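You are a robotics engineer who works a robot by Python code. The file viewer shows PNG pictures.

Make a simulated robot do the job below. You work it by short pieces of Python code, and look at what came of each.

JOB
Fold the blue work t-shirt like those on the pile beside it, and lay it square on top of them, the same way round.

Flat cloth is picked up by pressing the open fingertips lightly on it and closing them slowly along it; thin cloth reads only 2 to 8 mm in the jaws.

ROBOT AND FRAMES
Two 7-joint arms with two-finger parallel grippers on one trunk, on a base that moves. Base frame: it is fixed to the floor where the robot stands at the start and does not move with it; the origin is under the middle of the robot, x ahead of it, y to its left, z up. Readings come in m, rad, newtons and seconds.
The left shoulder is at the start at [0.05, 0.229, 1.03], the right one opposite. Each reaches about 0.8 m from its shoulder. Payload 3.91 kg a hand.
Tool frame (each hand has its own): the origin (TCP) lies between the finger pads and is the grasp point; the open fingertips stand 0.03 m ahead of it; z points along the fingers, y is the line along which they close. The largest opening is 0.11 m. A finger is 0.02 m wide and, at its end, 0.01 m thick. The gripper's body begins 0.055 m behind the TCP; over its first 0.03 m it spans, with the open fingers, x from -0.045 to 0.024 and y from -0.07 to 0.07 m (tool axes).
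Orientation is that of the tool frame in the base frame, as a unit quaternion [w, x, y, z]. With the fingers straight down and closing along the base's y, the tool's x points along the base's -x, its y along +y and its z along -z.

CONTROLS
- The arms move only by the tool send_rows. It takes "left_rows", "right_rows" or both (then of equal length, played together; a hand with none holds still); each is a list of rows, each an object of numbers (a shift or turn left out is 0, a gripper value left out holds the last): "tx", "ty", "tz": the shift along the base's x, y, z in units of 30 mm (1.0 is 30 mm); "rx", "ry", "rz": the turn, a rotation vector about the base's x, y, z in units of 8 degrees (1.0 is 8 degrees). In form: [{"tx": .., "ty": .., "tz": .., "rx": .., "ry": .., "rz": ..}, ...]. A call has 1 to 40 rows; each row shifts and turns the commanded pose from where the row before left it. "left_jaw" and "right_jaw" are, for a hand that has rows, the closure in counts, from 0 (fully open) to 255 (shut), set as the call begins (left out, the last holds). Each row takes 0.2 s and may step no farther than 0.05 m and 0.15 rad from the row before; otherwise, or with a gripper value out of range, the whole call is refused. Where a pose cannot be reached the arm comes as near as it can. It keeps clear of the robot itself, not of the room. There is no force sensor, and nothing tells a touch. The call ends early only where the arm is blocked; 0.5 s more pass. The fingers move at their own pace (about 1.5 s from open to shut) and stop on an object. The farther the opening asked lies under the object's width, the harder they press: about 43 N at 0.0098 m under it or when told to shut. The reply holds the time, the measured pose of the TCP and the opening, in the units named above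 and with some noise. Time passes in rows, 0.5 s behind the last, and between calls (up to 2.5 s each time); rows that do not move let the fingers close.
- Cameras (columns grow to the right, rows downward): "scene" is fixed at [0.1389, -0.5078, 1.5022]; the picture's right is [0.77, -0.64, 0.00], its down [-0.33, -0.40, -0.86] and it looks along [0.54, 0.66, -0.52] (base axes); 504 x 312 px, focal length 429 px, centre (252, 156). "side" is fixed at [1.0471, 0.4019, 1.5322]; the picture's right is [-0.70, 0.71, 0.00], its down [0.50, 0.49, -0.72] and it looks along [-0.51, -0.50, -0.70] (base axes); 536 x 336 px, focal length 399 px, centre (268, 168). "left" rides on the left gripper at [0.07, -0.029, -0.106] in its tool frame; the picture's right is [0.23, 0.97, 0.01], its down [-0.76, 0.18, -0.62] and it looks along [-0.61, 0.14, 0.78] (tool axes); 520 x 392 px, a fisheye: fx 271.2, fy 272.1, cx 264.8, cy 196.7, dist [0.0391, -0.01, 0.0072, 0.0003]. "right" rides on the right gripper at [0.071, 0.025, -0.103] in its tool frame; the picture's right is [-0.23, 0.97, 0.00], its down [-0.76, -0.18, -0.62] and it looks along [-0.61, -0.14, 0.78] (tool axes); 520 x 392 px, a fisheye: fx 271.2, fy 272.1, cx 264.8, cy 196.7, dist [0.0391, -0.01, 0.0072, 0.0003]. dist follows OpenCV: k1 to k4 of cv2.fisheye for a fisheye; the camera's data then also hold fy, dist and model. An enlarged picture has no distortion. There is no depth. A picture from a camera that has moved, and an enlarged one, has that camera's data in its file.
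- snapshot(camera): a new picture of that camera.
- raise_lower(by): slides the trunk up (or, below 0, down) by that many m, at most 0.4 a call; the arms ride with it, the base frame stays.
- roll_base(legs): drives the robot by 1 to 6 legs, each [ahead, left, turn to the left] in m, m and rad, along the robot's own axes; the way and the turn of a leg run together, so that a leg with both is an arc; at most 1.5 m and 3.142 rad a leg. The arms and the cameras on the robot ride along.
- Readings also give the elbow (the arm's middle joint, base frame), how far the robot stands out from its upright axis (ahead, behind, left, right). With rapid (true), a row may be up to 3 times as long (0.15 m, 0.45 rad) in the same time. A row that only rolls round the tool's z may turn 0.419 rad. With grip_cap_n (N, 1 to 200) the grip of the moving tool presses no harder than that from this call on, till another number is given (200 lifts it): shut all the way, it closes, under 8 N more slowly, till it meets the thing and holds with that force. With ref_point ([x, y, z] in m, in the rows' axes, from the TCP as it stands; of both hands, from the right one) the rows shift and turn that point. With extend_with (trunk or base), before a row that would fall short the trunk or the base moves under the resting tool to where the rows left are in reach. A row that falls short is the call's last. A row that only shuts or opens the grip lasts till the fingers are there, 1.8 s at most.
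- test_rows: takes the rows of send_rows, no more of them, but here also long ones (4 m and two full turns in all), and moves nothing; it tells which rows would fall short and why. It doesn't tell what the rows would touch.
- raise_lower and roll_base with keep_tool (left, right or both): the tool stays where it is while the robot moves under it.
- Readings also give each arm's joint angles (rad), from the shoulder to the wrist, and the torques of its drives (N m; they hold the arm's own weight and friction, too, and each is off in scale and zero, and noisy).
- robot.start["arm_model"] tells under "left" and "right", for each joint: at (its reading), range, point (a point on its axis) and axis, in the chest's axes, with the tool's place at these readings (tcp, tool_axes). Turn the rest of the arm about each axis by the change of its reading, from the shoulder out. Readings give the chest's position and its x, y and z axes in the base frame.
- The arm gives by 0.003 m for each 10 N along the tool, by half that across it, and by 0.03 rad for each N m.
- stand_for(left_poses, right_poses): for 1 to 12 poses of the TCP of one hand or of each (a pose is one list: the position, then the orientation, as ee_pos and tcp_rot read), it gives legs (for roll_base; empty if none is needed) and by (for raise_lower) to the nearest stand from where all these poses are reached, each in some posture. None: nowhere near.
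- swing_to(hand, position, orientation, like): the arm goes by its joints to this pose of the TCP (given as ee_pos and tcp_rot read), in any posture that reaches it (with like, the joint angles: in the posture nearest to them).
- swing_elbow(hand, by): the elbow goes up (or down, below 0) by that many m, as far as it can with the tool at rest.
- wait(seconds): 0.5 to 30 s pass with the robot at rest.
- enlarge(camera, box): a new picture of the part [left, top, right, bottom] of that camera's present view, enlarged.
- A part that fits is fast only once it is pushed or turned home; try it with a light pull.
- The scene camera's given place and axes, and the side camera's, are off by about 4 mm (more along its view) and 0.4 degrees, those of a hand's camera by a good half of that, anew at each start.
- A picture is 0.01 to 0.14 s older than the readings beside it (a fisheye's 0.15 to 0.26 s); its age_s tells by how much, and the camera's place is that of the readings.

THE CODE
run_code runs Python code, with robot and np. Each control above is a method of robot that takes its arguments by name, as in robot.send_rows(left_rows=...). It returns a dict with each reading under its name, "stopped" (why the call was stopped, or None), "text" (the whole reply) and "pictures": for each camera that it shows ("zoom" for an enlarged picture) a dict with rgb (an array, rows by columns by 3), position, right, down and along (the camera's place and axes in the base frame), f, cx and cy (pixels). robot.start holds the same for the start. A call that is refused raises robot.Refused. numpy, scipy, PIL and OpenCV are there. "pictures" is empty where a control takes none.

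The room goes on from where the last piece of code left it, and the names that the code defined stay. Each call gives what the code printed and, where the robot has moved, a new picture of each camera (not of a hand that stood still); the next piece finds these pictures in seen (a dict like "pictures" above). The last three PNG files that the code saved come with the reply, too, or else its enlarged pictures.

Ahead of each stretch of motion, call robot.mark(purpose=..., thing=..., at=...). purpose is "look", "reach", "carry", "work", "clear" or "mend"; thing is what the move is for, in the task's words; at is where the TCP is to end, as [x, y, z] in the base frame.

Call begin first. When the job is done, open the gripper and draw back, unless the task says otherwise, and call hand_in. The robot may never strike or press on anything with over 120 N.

Request:
begin()

```text
The code runs in /workdir/runs/start0.
clock: 0.0
left_ee_pos: [0.3763, 0.1743, 1.0852]
left_tcp_rot: [0.001, 0.003, 1.0, 0.0]
left_grip_width: 0.11
left_joint angles: [2.009, 0.724, -1.302, 1.796, -1.086, 2.012, -1.92]
left_joint torques: [11.36, -1.38, 5.5, -2.33, -0.05, -0.07, 0.09]
left_elbow: [0.2691, 0.42, 1.1389]
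right_ee_pos: [0.3334, -0.1123, 1.1141]
right_tcp_rot: [0.0, -0.003, 1.0, 0.002]
right_grip_width: 0.11
right_joint angles: [2.063, 0.553, -1.223, 1.798, -0.969, 2.011, -1.686]
right_joint torques: [8.18, 0.37, 3.39, -2.05, -0.1, 0.0, -0.01]
right_elbow: [0.2881, -0.376, 1.1651]
trunk travel left (down, up): [-0.25, 0.253]
robot x, y, heading: [0.0008, 0.0005, -0.005]
stands out: [0.42, 0.3, 0.49, 0.44]
chest position: [-0.0001, -0.0, 1.03]
chest axes: [[1.0, 0.0, 0.0], [0.0, 1.0, 0.0], [0.0, 0.0, 1.0]]
at 0 s; pictures: scene, right, left, side
```

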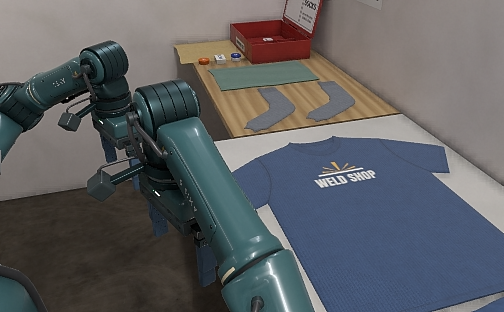

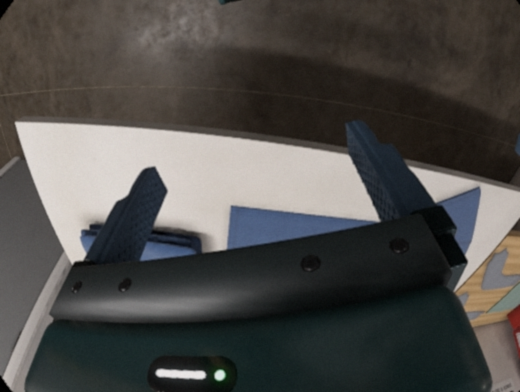

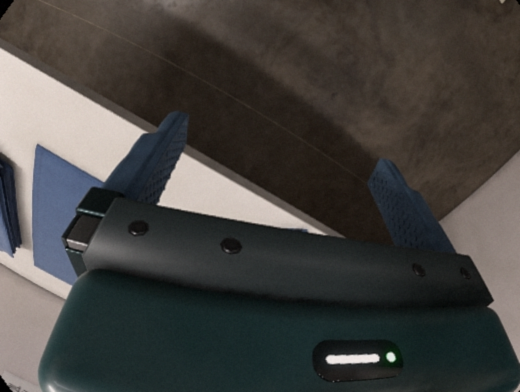

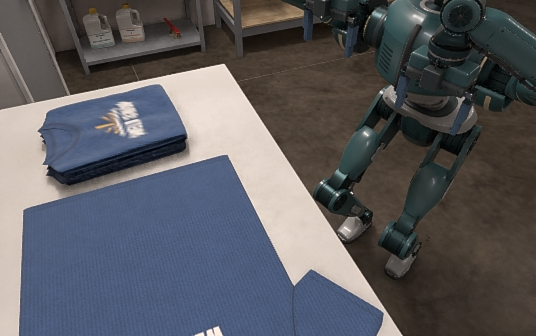

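```python
from PIL import Image
import cv2, json
print(robot.start.keys())
for k,v in robot.start['pictures'].items():
    print(k,{a:(b if a!='rgb' else b.shape) for a,b in v.items()})
print(robot.start['arm_model'])
print(robot.start['text'])
z1=robot.enlarge(camera='side',box=[20,70,220,200])
print(z1['text'])
z2=robot.enlarge(camera='scene',box=[220,120,504,312])
Image.fromarray(z1['pictures']['zoom']['rgb']).save('a.png')
Image.fromarray(z2['pictures']['zoom']['rgb']).save('b.png')
print(z1['pictures']['zoom']['rgb'].shape)
```

```text
dict_keys(['stopped', 'text', 'clock', 'left_ee_pos', 'left_tcp_rot', 'left_grip_width', 'left_joint angles', 'left_joint torques', 'left_elbow', 'right_ee_pos', 'right_tcp_rot', 'right_grip_width', 'right_joint angles', 'right_joint torques', 'right_elbow', 'trunk travel left (down, up)', 'robot x, y, heading', 'stands out', 'chest position', 'chest axes', 'pictures', 'arm_model'])
scene {'position': array([ 0.1389, -0.5078,  1.5022]), 'right': array([ 0.7726, -0.635 ,  0.    ]), 'down': array([-0.329 , -0.4003, -0.8553]), 'along': array([ 0.5431,  0.6608, -0.5182]), 'f': 428.6, 'cx': 252.0, 'cy': 156.0, 'age_s': 0.034, 'rgb': (312, 504, 3)}
right {'position': array([ 0.2622, -0.0888,  1.2176]), 'right': array([0.2264, 0.974 , 0.0051]), 'down': array([ 0.7609, -0.1802,  0.6234]), 'along': array([ 0.6081, -0.1372, -0.7819]), 'f': 271.2, 'cx': 264.8, 'cy': 196.7, 'fy': 272.1, 'dist': array([ 0.0391, -0.01  ,  0.0072,  0.0003]), 'model': 'fisheye', 'age_s': 0.213, 'rgb': (392, 520, 3)}
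left {'position': array([0.3061, 0.1453, 1.1923]), 'right': array([-0.2271,  0.9738, -0.0067]), 'down': array([0.7605, 0.1817, 0.6235]), 'along': array([ 0.6084,  0.1365, -0.7818]), 'f': 271.2, 'cx': 264.8, 'cy': 196.7, 'fy': 272.1, 'dist': array([ 0.0391, -0.01  ,  0.0072,  0.0003]), 'model': 'fisheye', 'age_s': 0.213, 'rgb': (392, 520, 3)}
side {'position': array([1.0471, 0.4019, 1.5322]), 'right': array([-0.7041,  0.7101,  0.    ]), 'down': array([ 0.4956,  0.4913, -0.7163]), 'along': array([-0.5086, -0.5043, -0.6978]), 'f': 399.1, 'cx': 268.0, 'cy': 168.0, 'age_s': 0.037, 'rgb': (336, 536, 3)}
{'left': {'at': [2.00905, 0.72501, -1.30289, 1.79507, -1.08559, 2.01167, -1.92021], 'range': [[-1.15192, 2.96706], [-0.40143, 2.56563], [-2.56563, 2.56563], [0.03491, 2.51327], [-2.86234, 2.86234], [-2.00713, 2.00713], [-3.00197, 3.00197]], 'point': [[0.05, 0.1646, 0.0], [0.05, 0.229, 0.0], [0.113, 0.2907, 0.0295], [0.2694, 0.4201, 0.1087], [0.3139, 0.3481, 0.1582], [0.376, 0.1745, 0.2455], [0.3761, 0.1745, 0.1905]], 'axis': [[0.0, -1.0, 0.0], [-0.4244, 0.0, 0.9055], [-0.6778, -0.6631, -0.3176], [0.5682, -0.1982, -0.7987], [-0.3042, 0.8512, -0.4276], [0.9414, 0.3374, 0.0021], [-0.0023, 0.0002, 1.0]], 'slides': [False, False, False, False, False, False, False], 'tcp': [0.3764, 0.1744, 0.0555], 'tool_axes': [[-1.0, 0.0053, -0.0023], [0.0053, 1.0, -0.0002], [0.0023, -0.0002, -1.0]]}, 'right': {'at': [2.06263, 0.55257, -1.22417, 1.79804, -0.96848, 2.01027, -1.68512], 'range': [[-1.15192, 2.96706], [-0.40143, 2.56563], [-2.56563, 2.56563], [0.03491, 2.51327], [-2.86234, 2.86234], [-2.00713, 2.00713], [-3.00197, 3.00197]], 'point': [[0.05, -0.1646, 0.0], [0.05, -0.229, 0.0], [0.1198, -0.2778, 0.0374], [0.2881, -0.3757, 0.1353], [0.3134, -0.2961, 0.1866], [0.3335, -0.1128, 0.274], [0.3335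, -0.1127, 0.219]], 'axis': [[0.0, -1.0, 0.0], [0.4723, 0.0, -0.8814], [0.7503, -0.5248, 0.402], [-0.6014, -0.2892, 0.7448], [0.0985, 0.8982, 0.4284], [-0.9941, 0.1089, 0.0002], [0.0001, 0.0032, -1.0]], 'slides': [False, False, False, False, False, False, False], 'tcp': [0.3335, -0.1122, 0.084], 'tool_axes': [[-1.0, -0.0052, -0.0001], [-0.0052, 1.0, 0.0032], [0.0001, 0.0032, -1.0]]}}
clock: 0.0
left_ee_pos: [0.3763, 0.1743, 1.0852]
left_tcp_rot: [0.001, 0.003, 1.0, 0.0]
left_grip_width: 0.11
left_joint angles: [2.009, 0.724, -1.302, 1.796, -1.086, 2.012, -1.92]
left_joint torques: [11.36, -1.38, 5.5, -2.33, -0.05, -0.07, 0.09]
left_elbow: [0.2691, 0.42, 1.1389]
right_ee_pos: [0.3334, -0.1123, 1.1141]
right_tcp_rot: [0.0, -0.003, 1.0, 0.002]
right_grip_width: 0.11
right_joint angles: [2.063, 0.553, -1.223, 1.798, -0.969, 2.011, -1.686]
right_joint torques: [8.18, 0.37, 3.39, -2.05, -0.1, 0.0, -0.01]
right_elbow: [0.2881, -0.376, 1.1651]
trunk travel left (down, up): [-0.25, 0.253]
robot x, y, heading: [0.0008, 0.0005, -0.005]
stands out: [0.42, 0.3, 0.49, 0.44]
chest position: [-0.0001, -0.0, 1.03]
chest axes: [[1.0, 0.0, 0.0], [0.0, 1.0, 0.0], [0.0, 0.0, 1.0]]
2.58 times; it has an f, cx and cy of its own
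(336, 536, 3)
at 0 s; pictures: a.png, b.png
```

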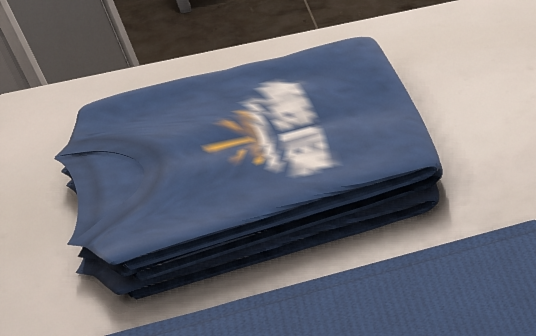

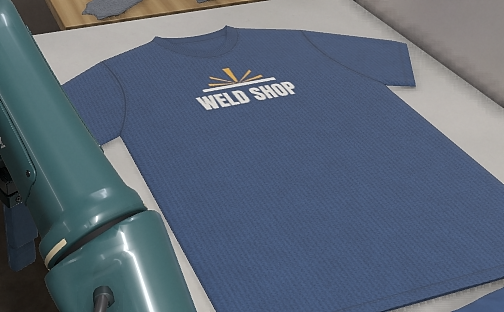

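```python
def ray(p,u,v):
    if p.get('model')=='fisheye':
        K=np.array([[p['f'],0,p['cx']],[0,p['fy'],p['cy']],[0,0,1.]])
        x,y=cv2.fisheye.undistortPoints(np.array([[[u,v]]],float),K,np.array(p['dist'],float))[0,0]
    else:
        x=(u-p['cx'])/p['f']; y=(v-p['cy'])/p.get('fy',p['f'])
    d=np.array(p['along'])+x*np.array(p['right'])+y*np.array(p['down'])
    return np.array(p['position']),d/np.linalg.norm(d)
def onz(p,u,v,z):
    o,d=ray(p,u,v); return o+d*(z-o[2])/d[2]
def proj(p,P):
    P=np.atleast_2d(P)-np.array(p['position'])
    c=np.stack([P@np.array(p['right']),P@np.array(p['down']),P@np.array(p['along'])],1)
    if p.get('model')=='fisheye':
        r=np.hypot(c[:,0],c[:,1]); th=np.arctan2(r,c[:,2]); k=p['dist']
        td=th*(1+k[0]*th**2+k[1]*th**4+k[2]*th**6+k[3]*th**8)
        s=td/np.maximum(r,1e-9)
        return np.stack([p['cx']+p['f']*c[:,0]*s,p['cy']+p['fy']*c[:,1]*s],1)
    zz=np.where(c[:,2]>1e-3,c[:,2],1e-3)
    return np.stack([p['cx']+p['f']*c[:,0]/zz,p['cy']+p.get('fy',p['f'])*c[:,1]/zz],1)
def tri(*obs):
    A=np.zeros((3,3));b=np.zeros(3);R=[]
    for p,u,v in obs:
        o,d=ray(p,u,v);M=np.eye(3)-np.outer(d,d);A+=M;b+=M@o;R.append((o,M))
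    X=np.linalg.solve(A,b)
    return X,[float(np.linalg.norm(M@(X-o))) for o,M in R]
def zoom(cam,box,name=None,s=2):
    p=robot.enlarge(camera=cam,box=box)['pictures']['zoom']
    if name:
        im=Image.fromarray(p['rgb']); im.resize((im.width*s,im.height*s),Image.BICUBIC).save(name)
    return p
np.set_printoptions(precision=4,suppress=True)
S0=robot.start['pictures']
a=zoom('side',[30,120,120,190],'a.png')
b=zoom('side',[110,110,200,180],'b.png')
c=zoom('side',[30,75,200,195],'c.png')
for p in (a,b,c): print({k:v for k,v in p.items() if k!='rgb'})
```

```text
{'position': array([1.0471, 0.4019, 1.5322]), 'right': array([-0.7041,  0.7101,  0.    ]), 'down': array([ 0.4956,  0.4913, -0.7163]), 'along': array([-0.5086, -0.5043, -0.6978]), 'f': 1915.7, 'cx': 1194.4, 'cy': 230.4, 'age_s': 0.037}
{'position': array([1.0471, 0.4019, 1.5322]), 'right': array([-0.7041,  0.7101,  0.    ]), 'down': array([ 0.4956,  0.4913, -0.7163]), 'along': array([-0.5086, -0.5043, -0.6978]), 'f': 1915.7, 'cx': 810.4, 'cy': 278.4, 'age_s': 0.037}
{'position': array([1.0471, 0.4019, 1.5322]), 'right': array([-0.7041,  0.7101,  0.    ]), 'down': array([ 0.4956,  0.4913, -0.7163]), 'along': array([-0.5086, -0.5043, -0.6978]), 'f': 1117.5, 'cx': 696.4, 'cy': 260.4, 'age_s': 0.037}
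at 0 s; pictures: a.png, b.png, c.png
```

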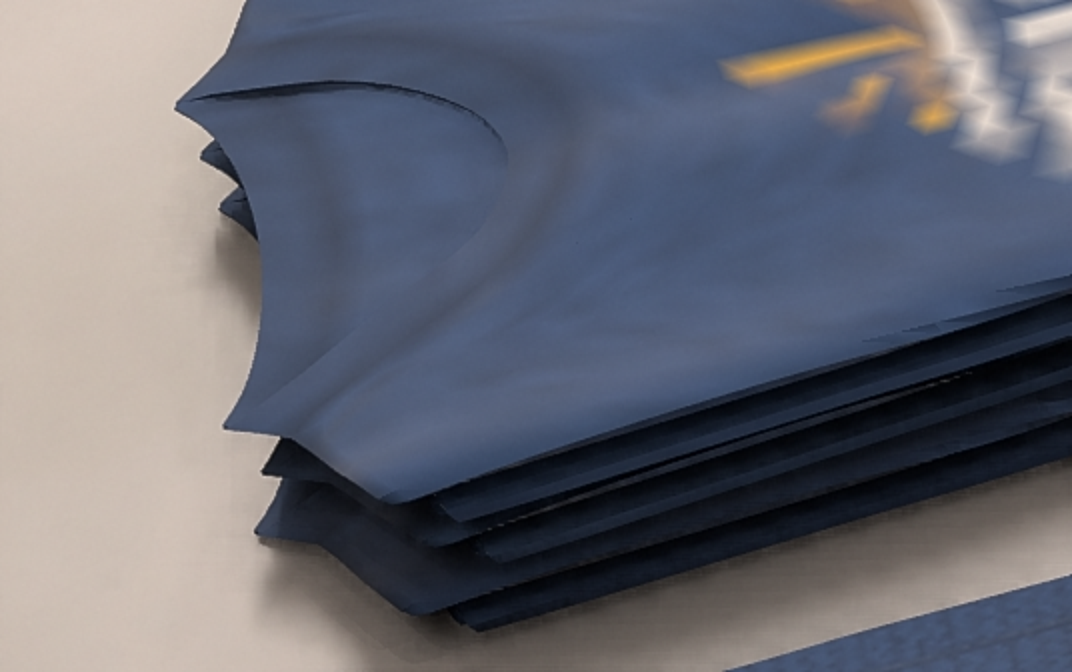

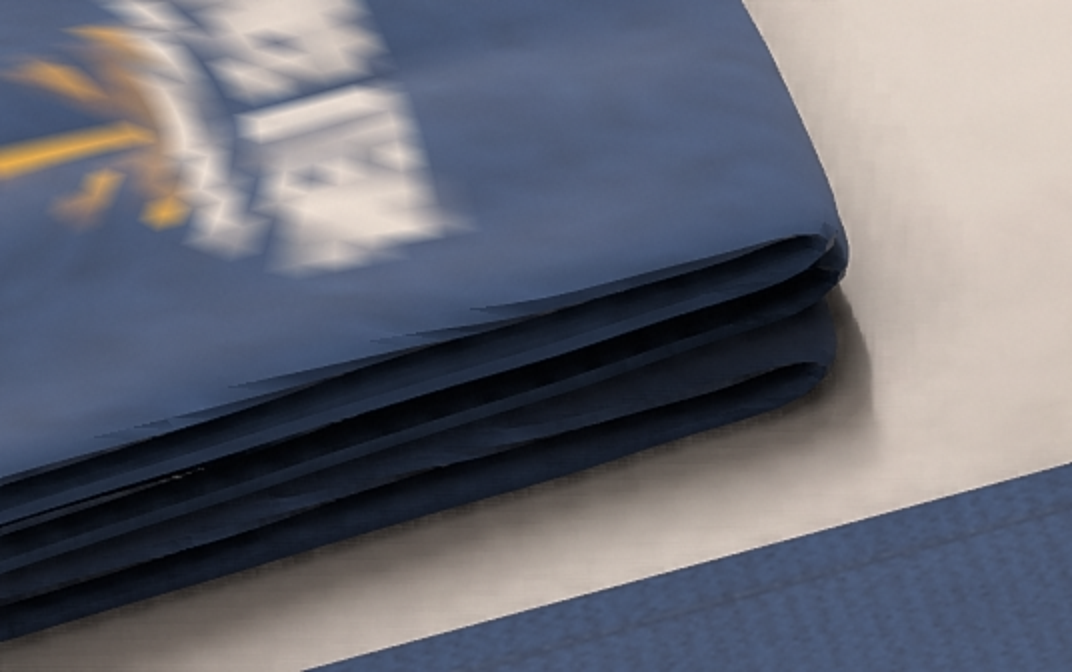

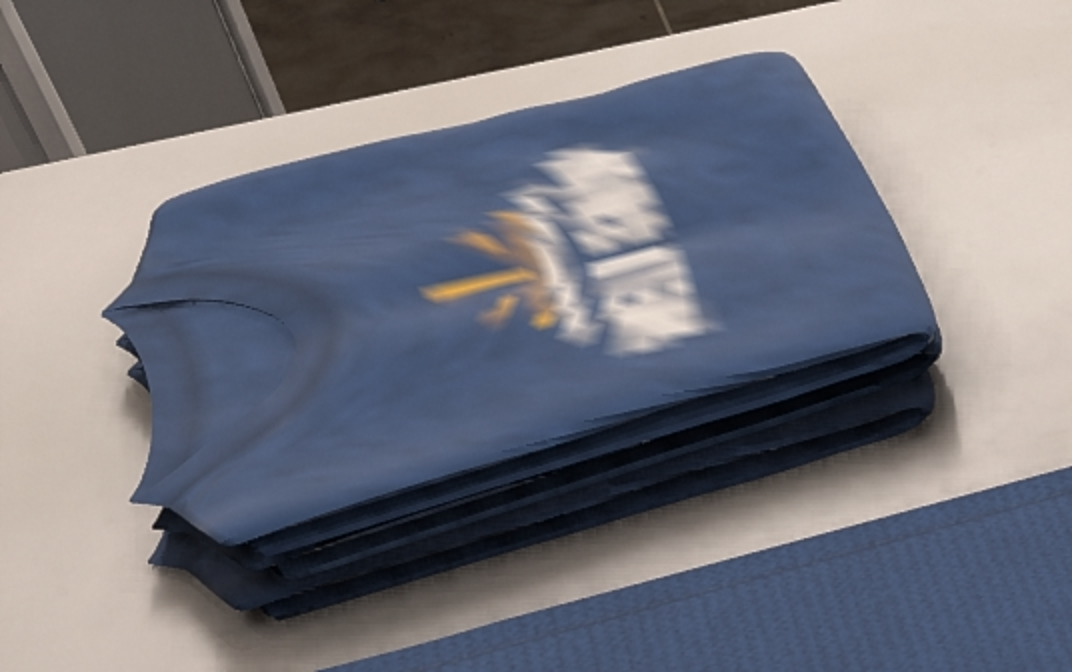

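```python
a=zoom('side',[180,236,340,336],'a.png')
b=zoom('scene',[230,140,390,240],'b.png')
c=zoom('scene',[344,212,504,312],'c.png')
for p in (a,b,c): print({k:v for k,v in p.items() if k in('f','cx','cy')},p['rgb'].shape)
```

```text
{'f': 1337.0, 'cx': 294.8, 'cy': -226.8} (336, 536, 3)
{'f': 1337.3, 'cx': 71.0, 'cy': 49.9} (312, 504, 3)
{'f': 1337.3, 'cx': -282.2, 'cy': -174.7} (312, 504, 3)
at 0 s; pictures: a.png, b.png, c.png
```

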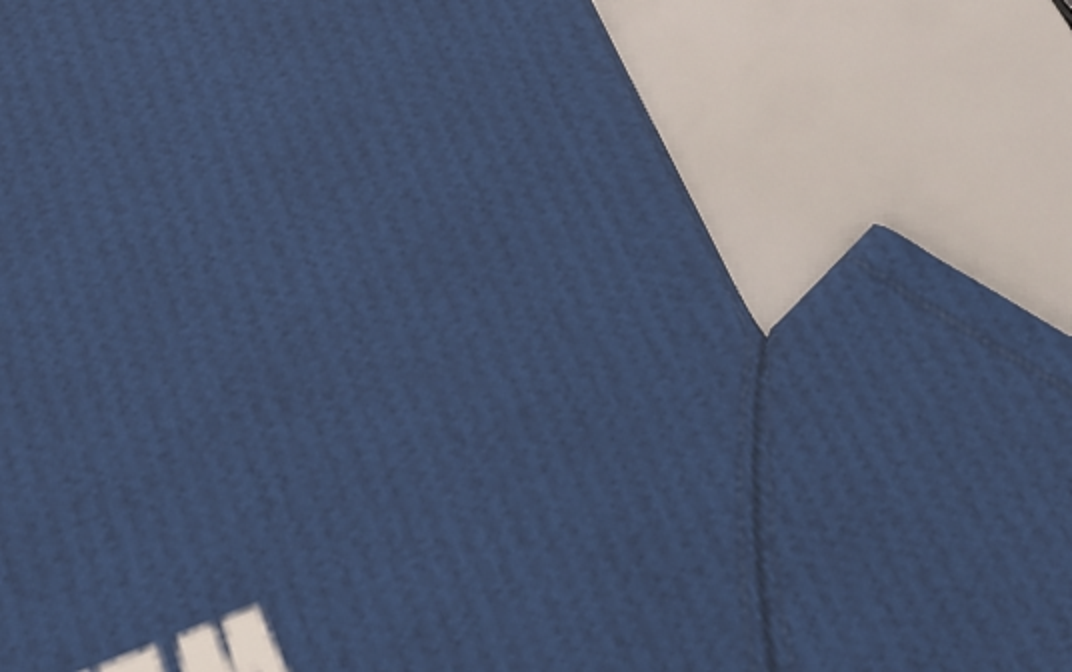

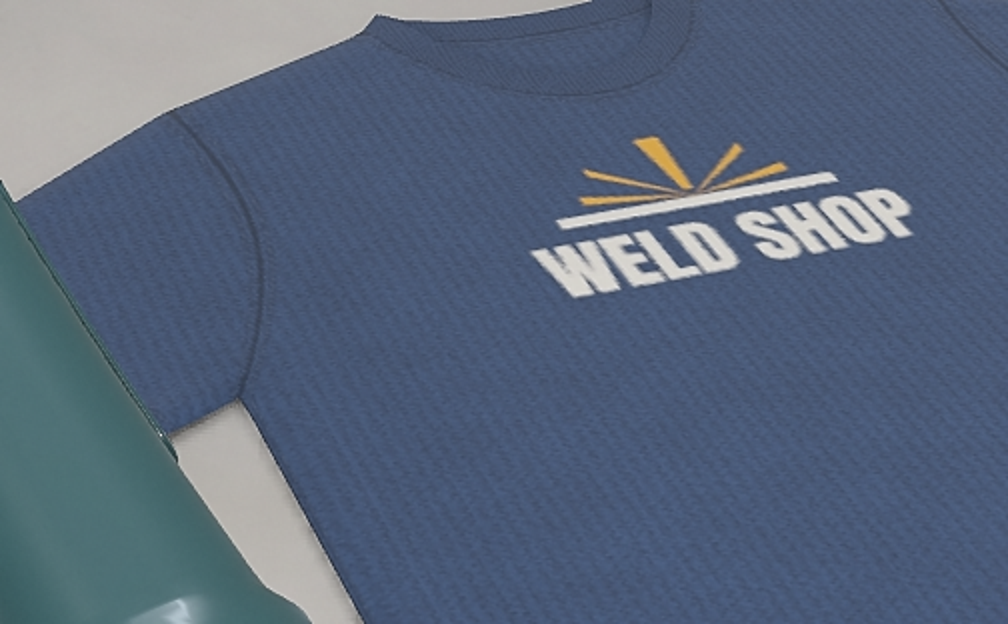

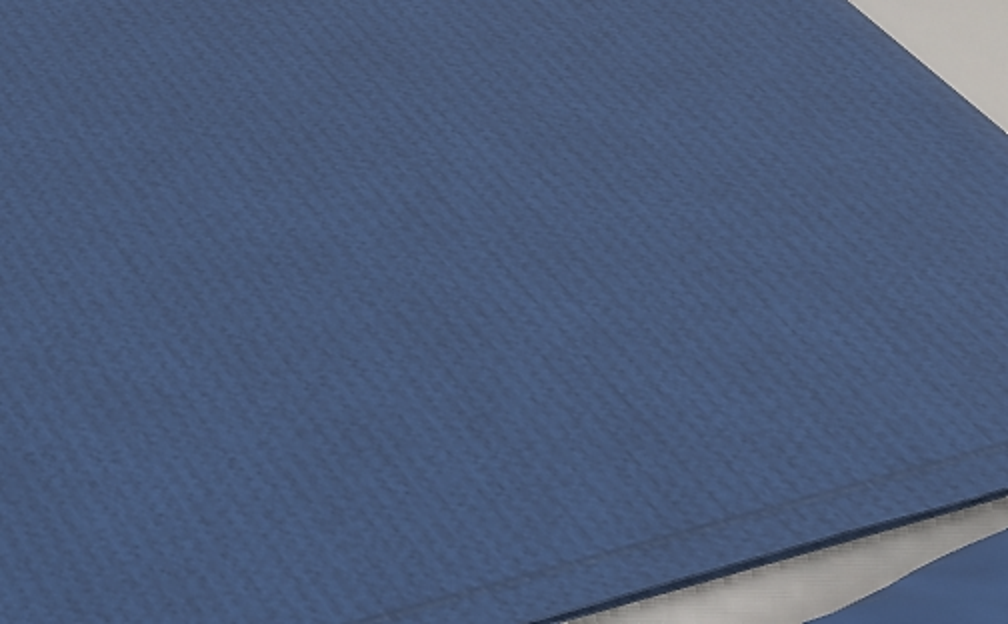

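```python
print(tri((a,767/2,337/2),(b,241/2,398/2)))
print(tri((a,258/2,603/2),(b,574/2,298/2)))
print(tri((S0['side'],227,155),(S0['right'],230.5,206),(S0['left'],37,144)))
print(tri((S0['side'],224,64),(S0['right'],15,122)))
print(tri((S0['side'],383,313),(S0['right'],480,187)))
```

```text
(array([0.7306, 0.1546, 0.8203]), [0.0046668161931562695, 0.004666816193156368])
(array([0.8867, 0.1113, 0.8235]), [0.0037842968684323975, 0.0037842968684320575])
(array([ 0.5693, -0.227 ,  0.8265]), [0.006298904527447817, 0.003494370475889984, 0.007504707063564857])
(array([ 0.2708, -0.5858,  0.8267]), [0.004037491313182384, 0.0040374913131825275])
(array([0.6528, 0.3141, 0.8242]), [0.002266312630690483, 0.0022663126306905826])
at 0 s; pictures: none, as the robot has not moved
```

```python
def mosaic(cam,n=3):
    W,H={'scene':(504,312),'side':(536,336)}[cam]
    out=[]
    for i in range(n):
        for j in range(n):
            out.append(robot.enlarge(camera=cam,box=[round(i*W/n),round(j*H/n),round((i+1)*W/n),round((j+1)*H/n)])['pictures']['zoom'])
    return out
def topview(pics,z,xr=(0.2,1.5),yr=(-0.9,0.6),res=0.0015,grid=True,F=None):
    # picture up = +x, left = +y (in frame F if given)
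    xs=np.arange(xr[1],xr[0],-res); ys=np.arange(yr[1],yr[0],-res)
    X,Y=np.meshgrid(xs,ys,indexing='ij')
    P=np.stack([X.ravel(),Y.ravel(),np.full(X.size,z)],1)
    if F is not None: P=F(P)
    out=np.zeros(X.shape+(3,),np.uint8)
    for p in pics:
        uv=proj(p,P).astype(np.float32).reshape(X.shape+(2,))
        h,w=p['rgb'].shape[:2]
        ok=(uv[...,0]>0)&(uv[...,0]<w)&(uv[...,1]>0)&(uv[...,1]<h)
        im=cv2.remap(p['rgb'],uv[...,0]-0.5,uv[...,1]-0.5,cv2.INTER_LINEAR,borderMode=cv2.BORDER_REPLICATE)
        out[ok]=im[ok]
    if grid:
        o2=out.copy()
        for x in np.arange(np.ceil(xr[0]*10)/10,xr[1],0.1):
            r=int(round((xr[1]-x)/res)); cv2.line(o2,(0,r),(out.shape[1],r),(255,255,0),1); cv2.putText(out,'%.1f'%x,(2,r-2),0,0.45,(255,0,0),1);cv2.putText(o2,'%.1f'%x,(2,r-2),0,0.45,(255,0,0),1)
        for y in np.arange(np.ceil(yr[0]*10)/10,yr[1],0.1):
            c=int(round((yr[1]-y)/res)); cv2.line(o2,(c,0),(c,out.shape[0]),(255,255,0),1); cv2.putText(out,'%.1f'%y,(c+2,12),0,0.45,(255,0,0),1);cv2.putText(o2,'%.1f'%y,(c+2,12),0,0.45,(255,0,0),1)
        out=cv2.addWeighted(out,0.7,o2,0.3,0)
    return out
Mside=mosaic('side'); Mscene=mosaic('scene')
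Image.fromarray(topview(Mside,0.823)).save('a.png')
Image.fromarray(topview(Mscene,0.823)).save('b.png')
Image.fromarray(topview([S0['right']],0.823)).save('c.png')
```

```text
at 0 s; pictures: a.png, b.png, c.png
```

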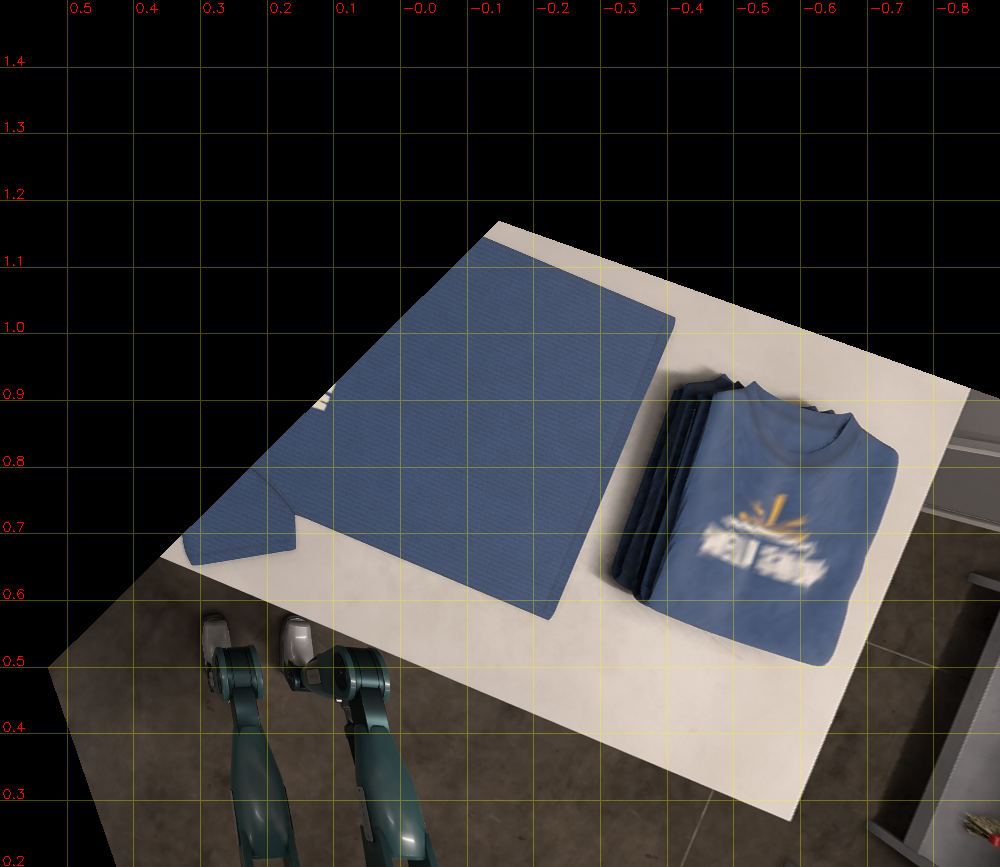

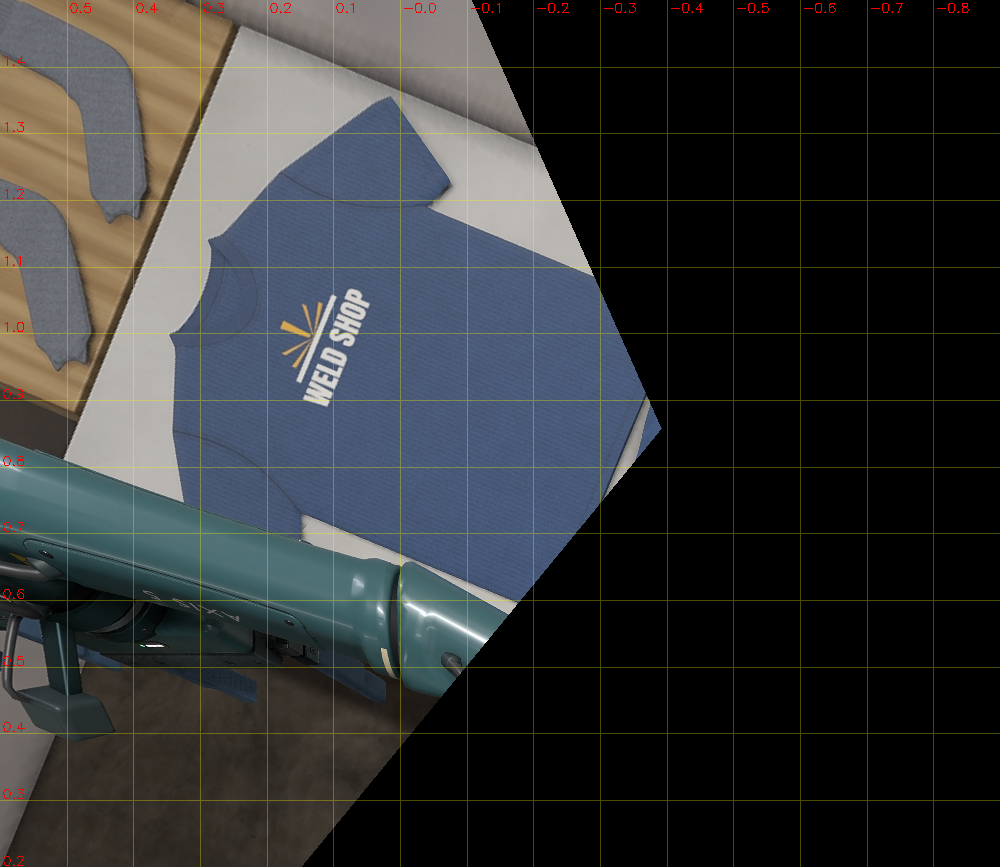

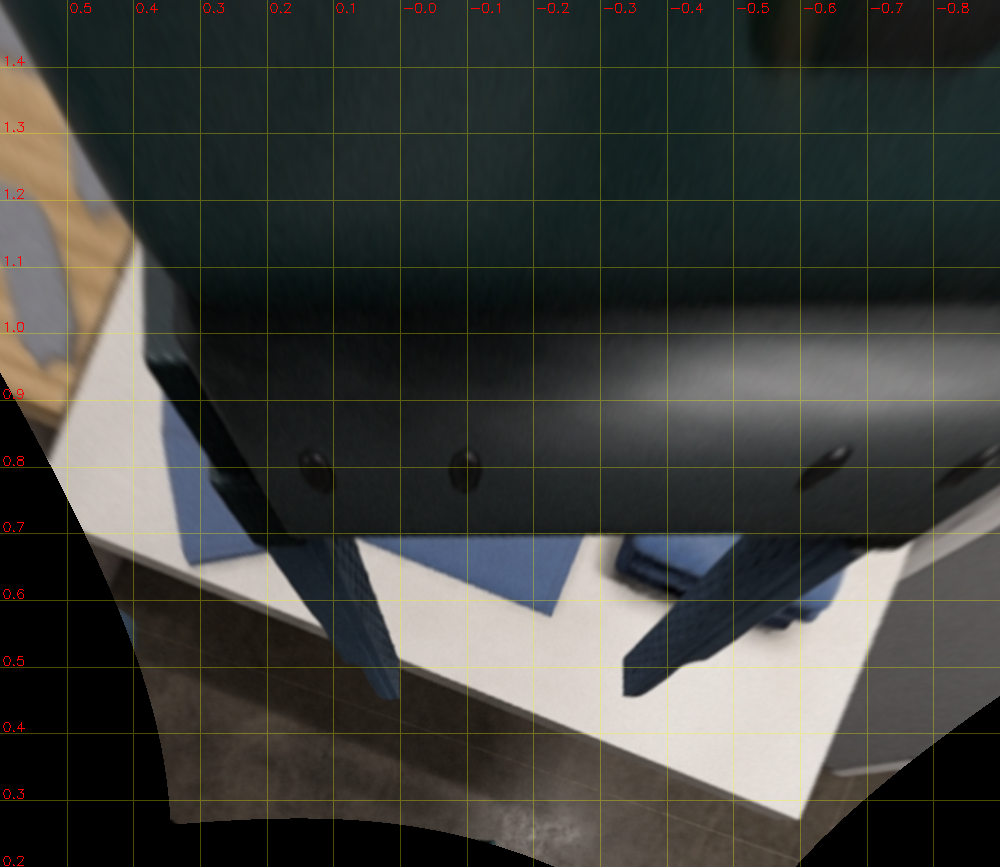

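```python
TH=np.radians(-22.6); O=np.array([0.270,-0.586,0.])
RT=np.array([[np.cos(TH),-np.sin(TH),0],[np.sin(TH),np.cos(TH),0],[0,0,1]])
def T2B(P): return np.asarray(P,float)@RT.T+O
def B2T(P): return (np.asarray(P,float)-O)@RT
def tv(pics,z=0.823,xr=(-0.1,0.9),yr=(-0.05,1.35),res=0.00125,grid=True): return topview(pics,z,xr,yr,res,grid,F=T2B)
Image.fromarray(tv(Mside+Mscene)).save('a.png')
Image.fromarray(tv(Mscene+Mside)).save('b.png')
Image.fromarray(tv(Mside,z=0.875,xr=(0.1,0.7),yr=(0,0.6),res=0.0007)).save('c.png')
print(B2T([0,0,0]))
```

```text
[-0.4745  0.4372  0.    ]
at 0 s; pictures: a.png, b.png, c.png
```

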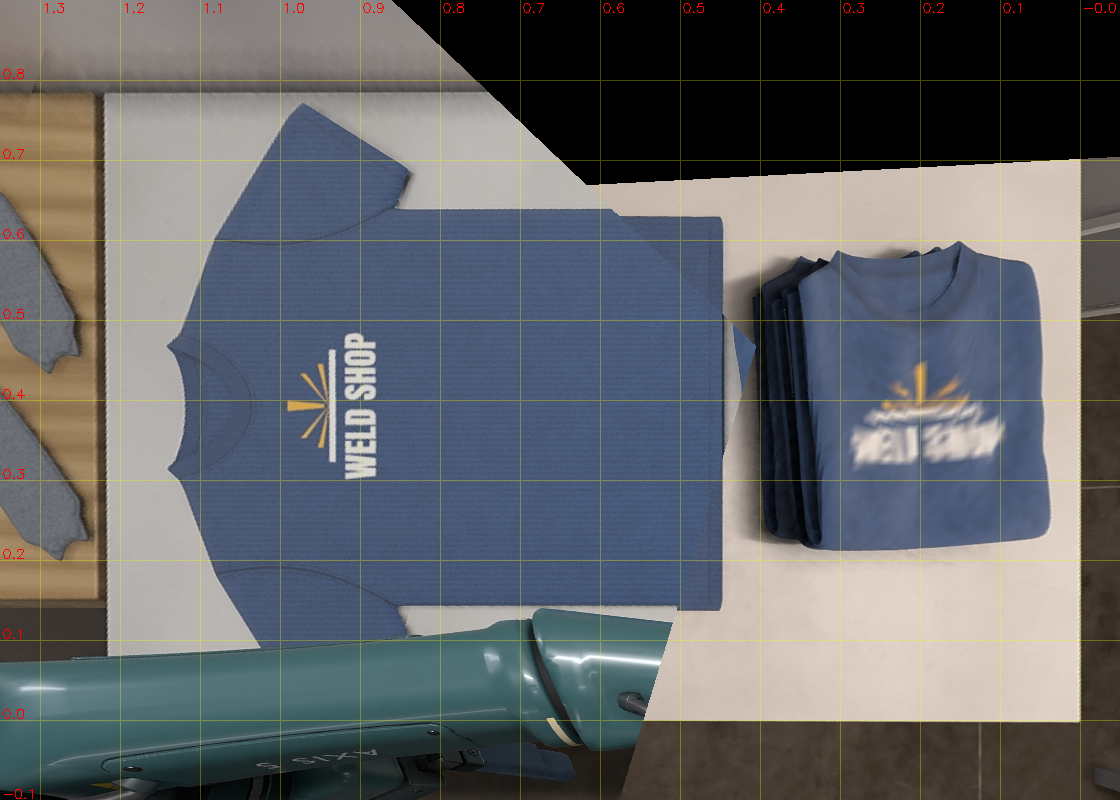

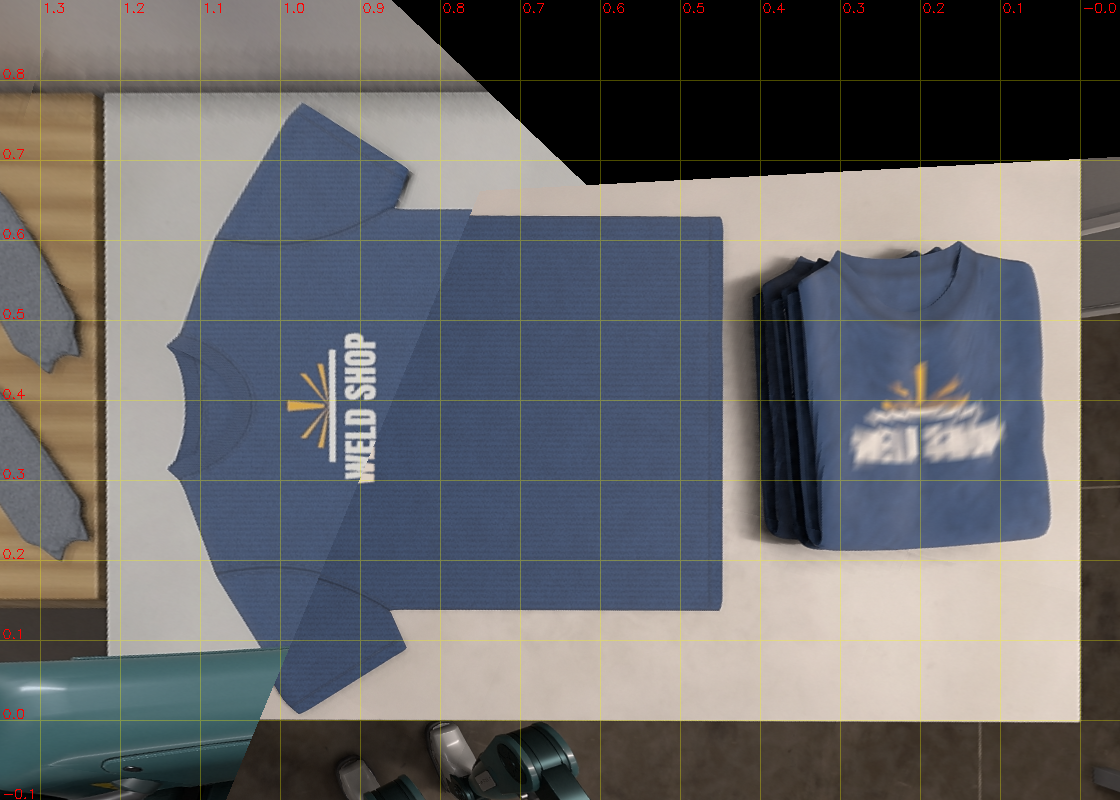

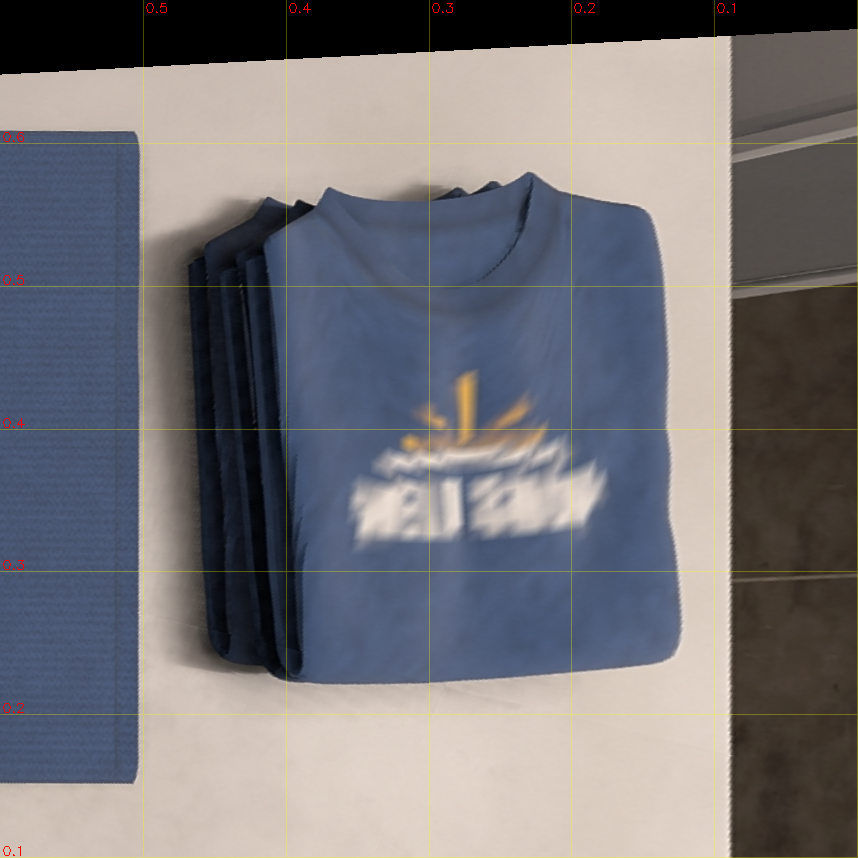

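```python
a=zoom('side',[290,0,536,290],'a.png')
Image.fromarray(S0['right']['rgb']).resize((1040,784),Image.BICUBIC).save('b.png')
Image.fromarray(S0['left']['rgb']).resize((1040,784),Image.BICUBIC).save('c.png')
def ony(p,u,v,y):
    o,d=ray(p,u,v); return o+d*(y-o[1])/d[1]
sd=S0['side']
print('toes',onz(sd,341,240,0.02),onz(sd,394,277,0.02))
print('knee',ony(sd,325,195,-0.12),ony(sd,390,245,0.12))
print('pelvis',ony(sd,397,108,0.0),'chest',ony(sd,385,50,0))
print(B2T(sd['position']),B2T(S0['scene']['position']),proj(sd,S0['scene']['position']))
```

```text
toes [ 0.0451 -0.1206  0.02  ] [0.0391 0.1549 0.02  ]
knee [ 0.2344 -0.12    0.4786] [0.1269 0.12   0.3076]
pelvis [0.1126 0.     0.8519] chest [0.2626 0.     1.0897]
[0.3378 1.2107 1.5322] [-0.1511  0.0218  1.5022] [[ 265.2389 -203.1023]]
at 0 s; pictures: a.png, b.png, c.png
```

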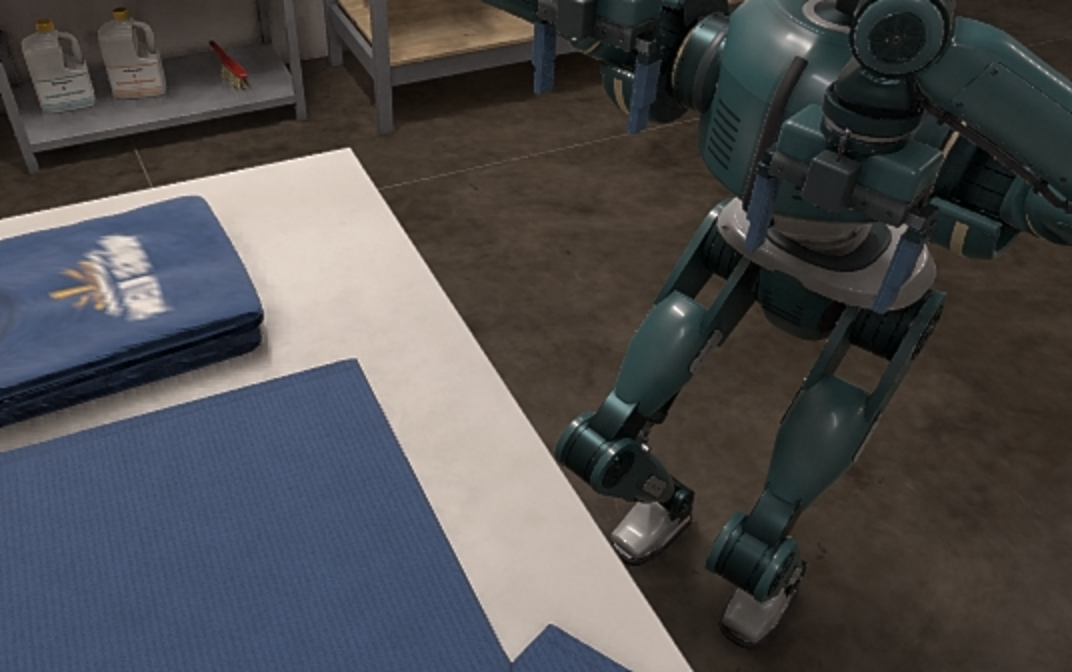

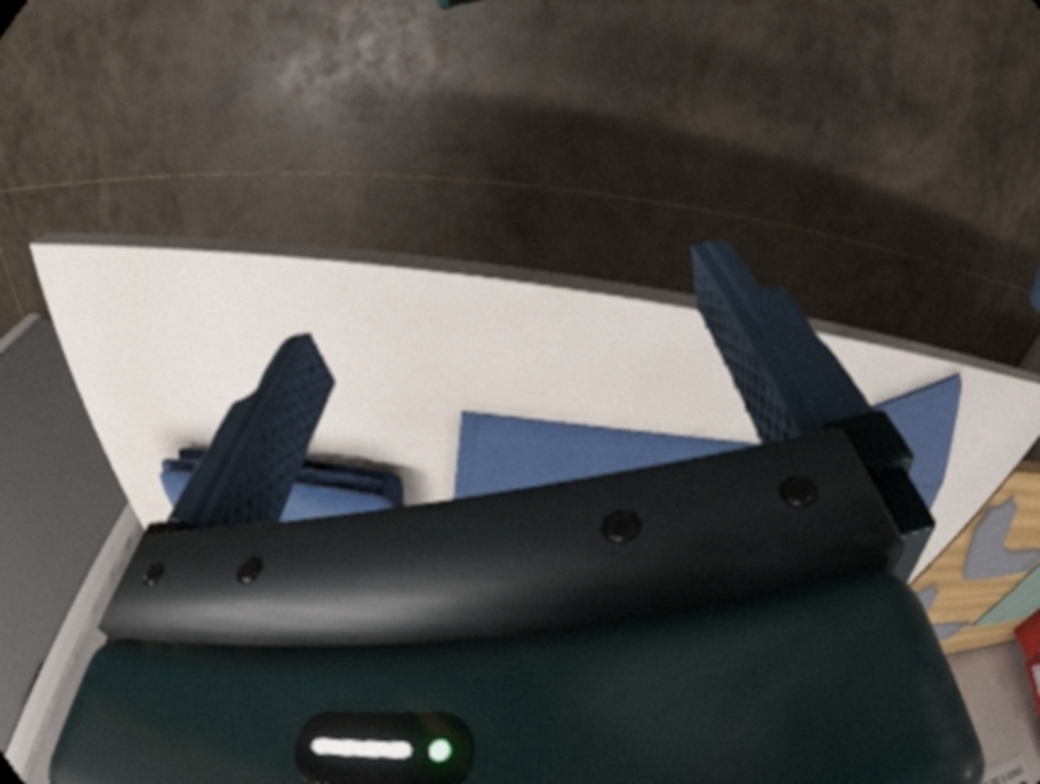

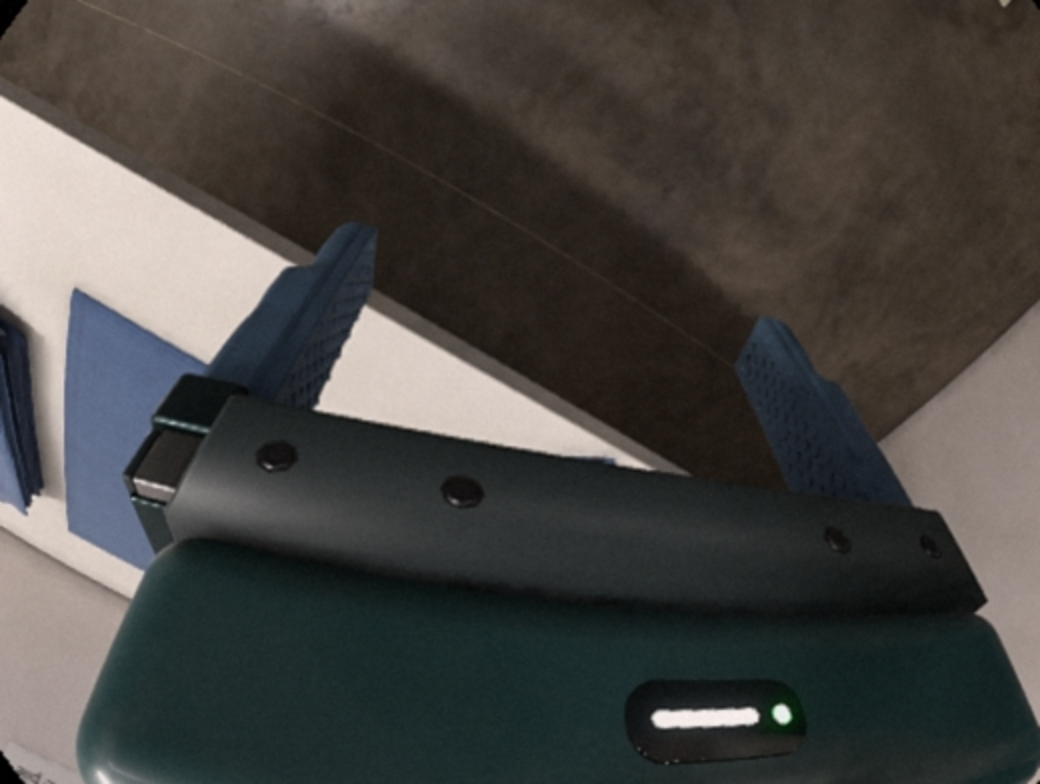

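```python
from scipy.spatial.transform import Rotation as Rot, Slerp
from scipy.optimize import least_squares
AM=robot.start['arm_model']
def fk(h,q):
    m=AM[h]; R=np.eye(3); t=np.zeros(3); pts=[]
    for i in range(7):
        a=np.array(m['axis'][i]);a/=np.linalg.norm(a);p=np.array(m['point'][i])
        pts.append(R@p+t)
        Ri=Rot.from_rotvec(a*(q[i]-m['at'][i])).as_matrix()
        t=t+R@(p-Ri@p); R=R@Ri
    return R@np.array(m['tcp'])+t, R@np.array(m['tool_axes']).T, np.array(pts)
def ik(h,p,Rm,q0,w=0.01):
    rg=np.array(AM[h]['range']); q0=np.clip(q0,rg[:,0]+1e-3,rg[:,1]-1e-3)
    def f(q):
        a,b,_=fk(h,q); return np.r_[(a-p)*10,Rot.from_matrix(b@Rm.T).as_rotvec()*2,w*(q-q0)]
    s=least_squares(f,q0,bounds=(rg[:,0],rg[:,1]),max_nfev=60)
    return s.x,np.linalg.norm(s.fun[:3])/10,np.linalg.norm(s.fun[3:6])/2
def toolR(yaw,tilt=0):
    # table frame; yaw = direction of tool x (camera side), deg; tilt about v so fingers point ahead (+u)
    y=np.radians(yaw); x=np.array([np.cos(y),np.sin(y),0]); z=np.array([0,0,-1.])
    R=np.stack([x,np.cross(z,x),z],1)
    return Rot.from_rotvec([0,-np.radians(tilt),0]).as_matrix()@R
def chk(h,stand,poses,q0):
    q=np.array(q0,float)
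    for (tip,yaw,tilt) in poses:
        R=toolR(yaw,tilt); p=np.array(tip)-0.03*R[:,2]-np.array(stand)
        q,e,er=ik(h,p,R,q)
        print(h,np.round(tip,2),yaw,tilt,'q',np.round(q,2),'err %.3f %.2f'%(e,er),'elb',np.round(fk(h,q)[2][3]+stand,2))
    return q
Z=0.82
for zc in (1.15,1.25):
  print(zc)
  for h,v,yaw,q7 in (('left',1.08,-90,-1.5),('right',0.47,-90,1.5)):
    q0=np.array([1.2,0.5,-0.9,1.2,-0.5,1.3,q7])
    chk(h,[-0.25,0.775,zc],[([0.25,v,Z],yaw,0),([0.24,v,Z+0.25],yaw,20),([0.2,v,Z+0.56],yaw,60),([0.40,v,Z+0.26],yaw,45),([0.1,v,Z+0.02],yaw,40)],q0)
```

```text
1.15
left [0.25 1.08 0.82] -90 0 q [ 1.23  0.9  -1.42  1.52 -1.77  1.44 -0.96] err 0.000 0.00 elb [-0.    1.24  1.08]
left [0.24 1.08 1.07] -90 20 q [ 1.6   1.08 -1.18  1.87 -1.69  1.71 -0.82] err 0.000 0.00 elb [-0.04  1.27  1.16]
left [0.2  1.08 1.38] -90 60 q [ 2.11  1.   -0.94  1.82 -1.79  1.81 -0.86] err 0.000 0.00 elb [-0.05  1.26  1.25]
left [0.4  1.08 1.08] -90 45 q [ 1.52  0.91 -1.23  1.57 -2.07  1.24 -0.91] err 0.000 0.00 elb [0.   1.24 1.15]
left [0.1  1.08 0.84] -90 40 q [-0.57  0.81  0.13  2.51 -2.76  1.19 -0.96] err 0.001 0.00 elb [-0.3   1.23  0.96]
right [0.25 0.47 0.82] -90 0 q [ 1.22  0.9  -1.42  1.52 -1.78  1.44  2.19] err 0.000 0.00 elb [-0.    0.31  1.08]
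right [0.24 0.47 1.07] -90 20 q [ 1.59  1.08 -1.18  1.87 -1.69  1.71  2.32] err 0.000 0.00 elb [-0.04  0.28  1.16]
right [0.2  0.47 1.38] -90 60 q [ 2.1   0.99 -0.94  1.82 -1.8   1.82  2.28] err 0.000 0.00 elb [-0.05  0.29  1.25]
right [0.4  0.47 1.08] -90 45 q [ 1.52  0.91 -1.23  1.57 -2.07  1.24  2.23] err 0.000 0.00 elb [0.   0.31 1.15]
right [0.1  0.47 0.84] -90 40 q [-0.56  0.79  0.14  2.51 -2.76  1.2   2.16] err 0.001 0.00 elb [-0.3   0.32  0.96]
1.25
left [0.25 1.08 0.82] -90 0 q [ 1.1   0.81 -1.52  1.34 -1.83  1.22 -1.  ] err 0.000 0.00 elb [0.   1.21 1.15]
left [0.24 1.08 1.07] -90 20 q [ 1.42  1.15 -1.3   1.96 -1.83  1.47 -0.78] err 0.000 0.00 elb [-0.06  1.28  1.23]
left [0.2  1.08 1.38] -90 60 q [ 1.88  1.22 -0.94  2.14 -1.81  1.63 -0.73] err 0.000 0.00 elb [-0.09  1.29  1.3 ]
left [0.4  1.08 1.08] -90 45 q [ 1.33  0.94 -1.29  1.61 -2.22  1.05 -0.81] err 0.000 0.00 elb [-0.01  1.24  1.21]
left [0.1  1.08 0.84] -90 40 q [-0.55  0.24  0.17  2.25 -2.86  1.02 -1.55] err 0.000 0.00 elb [-0.34  1.08  0.98]
right [0.25 0.47 0.82] -90 0 q [ 1.1   0.81 -1.51  1.34 -1.83  1.22  2.14] err 0.000 0.00 elb [0.   0.34 1.15]
right [0.24 0.47 1.07] -90 20 q [ 1.41  1.15 -1.29  1.96 -1.83  1.48  2.36] err 0.000 0.00 elb [-0.06  0.27  1.23]
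right [0.2  0.47 1.38] -90 60 q [ 1.87  1.22 -0.94  2.14 -1.81  1.63  2.41] err 0.000 0.00 elb [-0.09  0.26  1.3 ]
right [0.4  0.47 1.08] -90 45 q [ 1.33  0.94 -1.28  1.61 -2.22  1.06  2.33] err 0.000 0.00 elb [-0.01  0.31  1.21]
right [0.1  0.47 0.84] -90 40 q [-0.55  0.24  0.17  2.25 -2.86  1.02  1.6 ] err 0.000 0.00 elb [-0.34  0.47  0.98]
at 0 s; pictures: none, as the robot has not moved
```

```python
ST={}
def upd(r):
    for k,v in r.items():
        if k not in('pictures','text'): ST[k]=v
    return r
def q2R(q): return Rot.from_quat([q[1],q[2],q[3],q[0]]).as_matrix()
def R2q(R): 
    q=Rot.from_matrix(R).as_quat(); return [q[3],q[0],q[1],q[2]]
def pose(h):
    R=RT.T@q2R(ST[h+'_tcp_rot']); p=B2T(ST[h+'_ee_pos']); return p+0.03*R[:,2],R
def show():
    b=ST['robot x, y, heading']
    print('t',ST['clock'],'stopped',ST['stopped'],'base(T)',B2T([b[0],b[1],0])[:2],'head %.1f'%np.degrees(b[2]-TH),'chest z',ST['chest position'][2])
    for h in('left','right'):
        t,R=pose(h); print(h,'tip',t,'x',R[:,0].round(2),'z',R[:,2].round(3),'w',ST[h+'_grip_width'],'\n   q',ST[h+'_joint angles'],'tau',ST[h+'_joint torques'],'elb',B2T(ST[h+'_elbow']).round(2))
def leg_to(u,v,head):
    b=ST['robot x, y, heading']; g=T2B([u,v,0]); th=np.radians(head)+TH-b[2]
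    c,s=np.cos(b[2]),np.sin(b[2]); d=np.array([[c,s],[-s,c]])@(g[:2]-np.array(b[:2]))
    if abs(th)>1e-4:
        V=np.array([[np.sin(th),-(1-np.cos(th))],[1-np.cos(th),np.sin(th)]])/th; d=np.linalg.solve(V,d)
    return [float(d[0]),float(d[1]),float(th)]
upd(robot.start)
robot.mark(purpose='reach',thing='blue work t-shirt',at=T2B([0.25,0.472,0.85]).tolist())
r=upd(robot.raise_lower(by=0.16)); 
lg=leg_to(-0.28,0.775,0); print(lg)
r=upd(robot.roll_base(legs=[lg])); print(r['text']); show()
```

```text
[0.2570796146937628, 0.29495949906408386, -0.3894444109507185]
clock: 5.8
left_ee_pos: [0.7207, 0.2636, 1.2457]
left_tcp_rot: [0.001, 0.191, 0.982, 0.0]
left_grip_width: 0.11
left_joint angles: [2.011, 0.726, -1.304, 1.796, -1.086, 2.011, -1.92]
left_joint torques: [11.5, -1.49, 5.38, -2.18, -0.09, -0.07, 0.11]
left_elbow: [0.7129, 0.5321, 1.2989]
right_ee_pos: [0.575, 0.0131, 1.274]
right_tcp_rot: [0.0, 0.186, 0.983, 0.002]
right_grip_width: 0.11
right_joint angles: [2.063, 0.553, -1.223, 1.798, -0.969, 2.011, -1.686]
right_joint torques: [8.38, 0.73, 3.31, -2.18, -0.11, 0.0, -0.02]
right_elbow: [0.436, -0.215, 1.325]
trunk travel left (down, up): [-0.41, 0.093]
robot x, y, heading: [0.3029, 0.2412, -0.378]
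stands out: [0.42, 0.3, 0.49, 0.44]
chest position: [0.3066, 0.241, 1.19]
chest axes: [[0.929, -0.3701, 0.0002], [0.3701, 0.929, 0.0003], [-0.0003, -0.0002, 1.0]]
t 5.8 stopped None base(T) [-0.2875  0.7763] head 0.9 chest z 1.19
left tip [0.0897 0.9576 1.2157] x [-1.   -0.01 -0.  ] z [ 0.002  0.    -1.   ] w 0.11 
   q [2.011, 0.726, -1.304, 1.796, -1.086, 2.011, -1.92] tau [11.5, -1.49, 5.38, -2.18, -0.09, -0.07, 0.11] elb [-0.02  1.2   1.3 ]
right tip [0.0513 0.6704 1.244 ] x [-1.   -0.02  0.  ] z [-0.001  0.004 -1.   ] w 0.11 
   q [2.063, 0.553, -1.223, 1.798, -0.969, 2.011, -1.686] tau [8.38, 0.73, 3.31, -2.18, -0.11, 0.0, -0.02] elb [0.01 0.41 1.32]
at 6 s; pictures: scene, right, left, side
```

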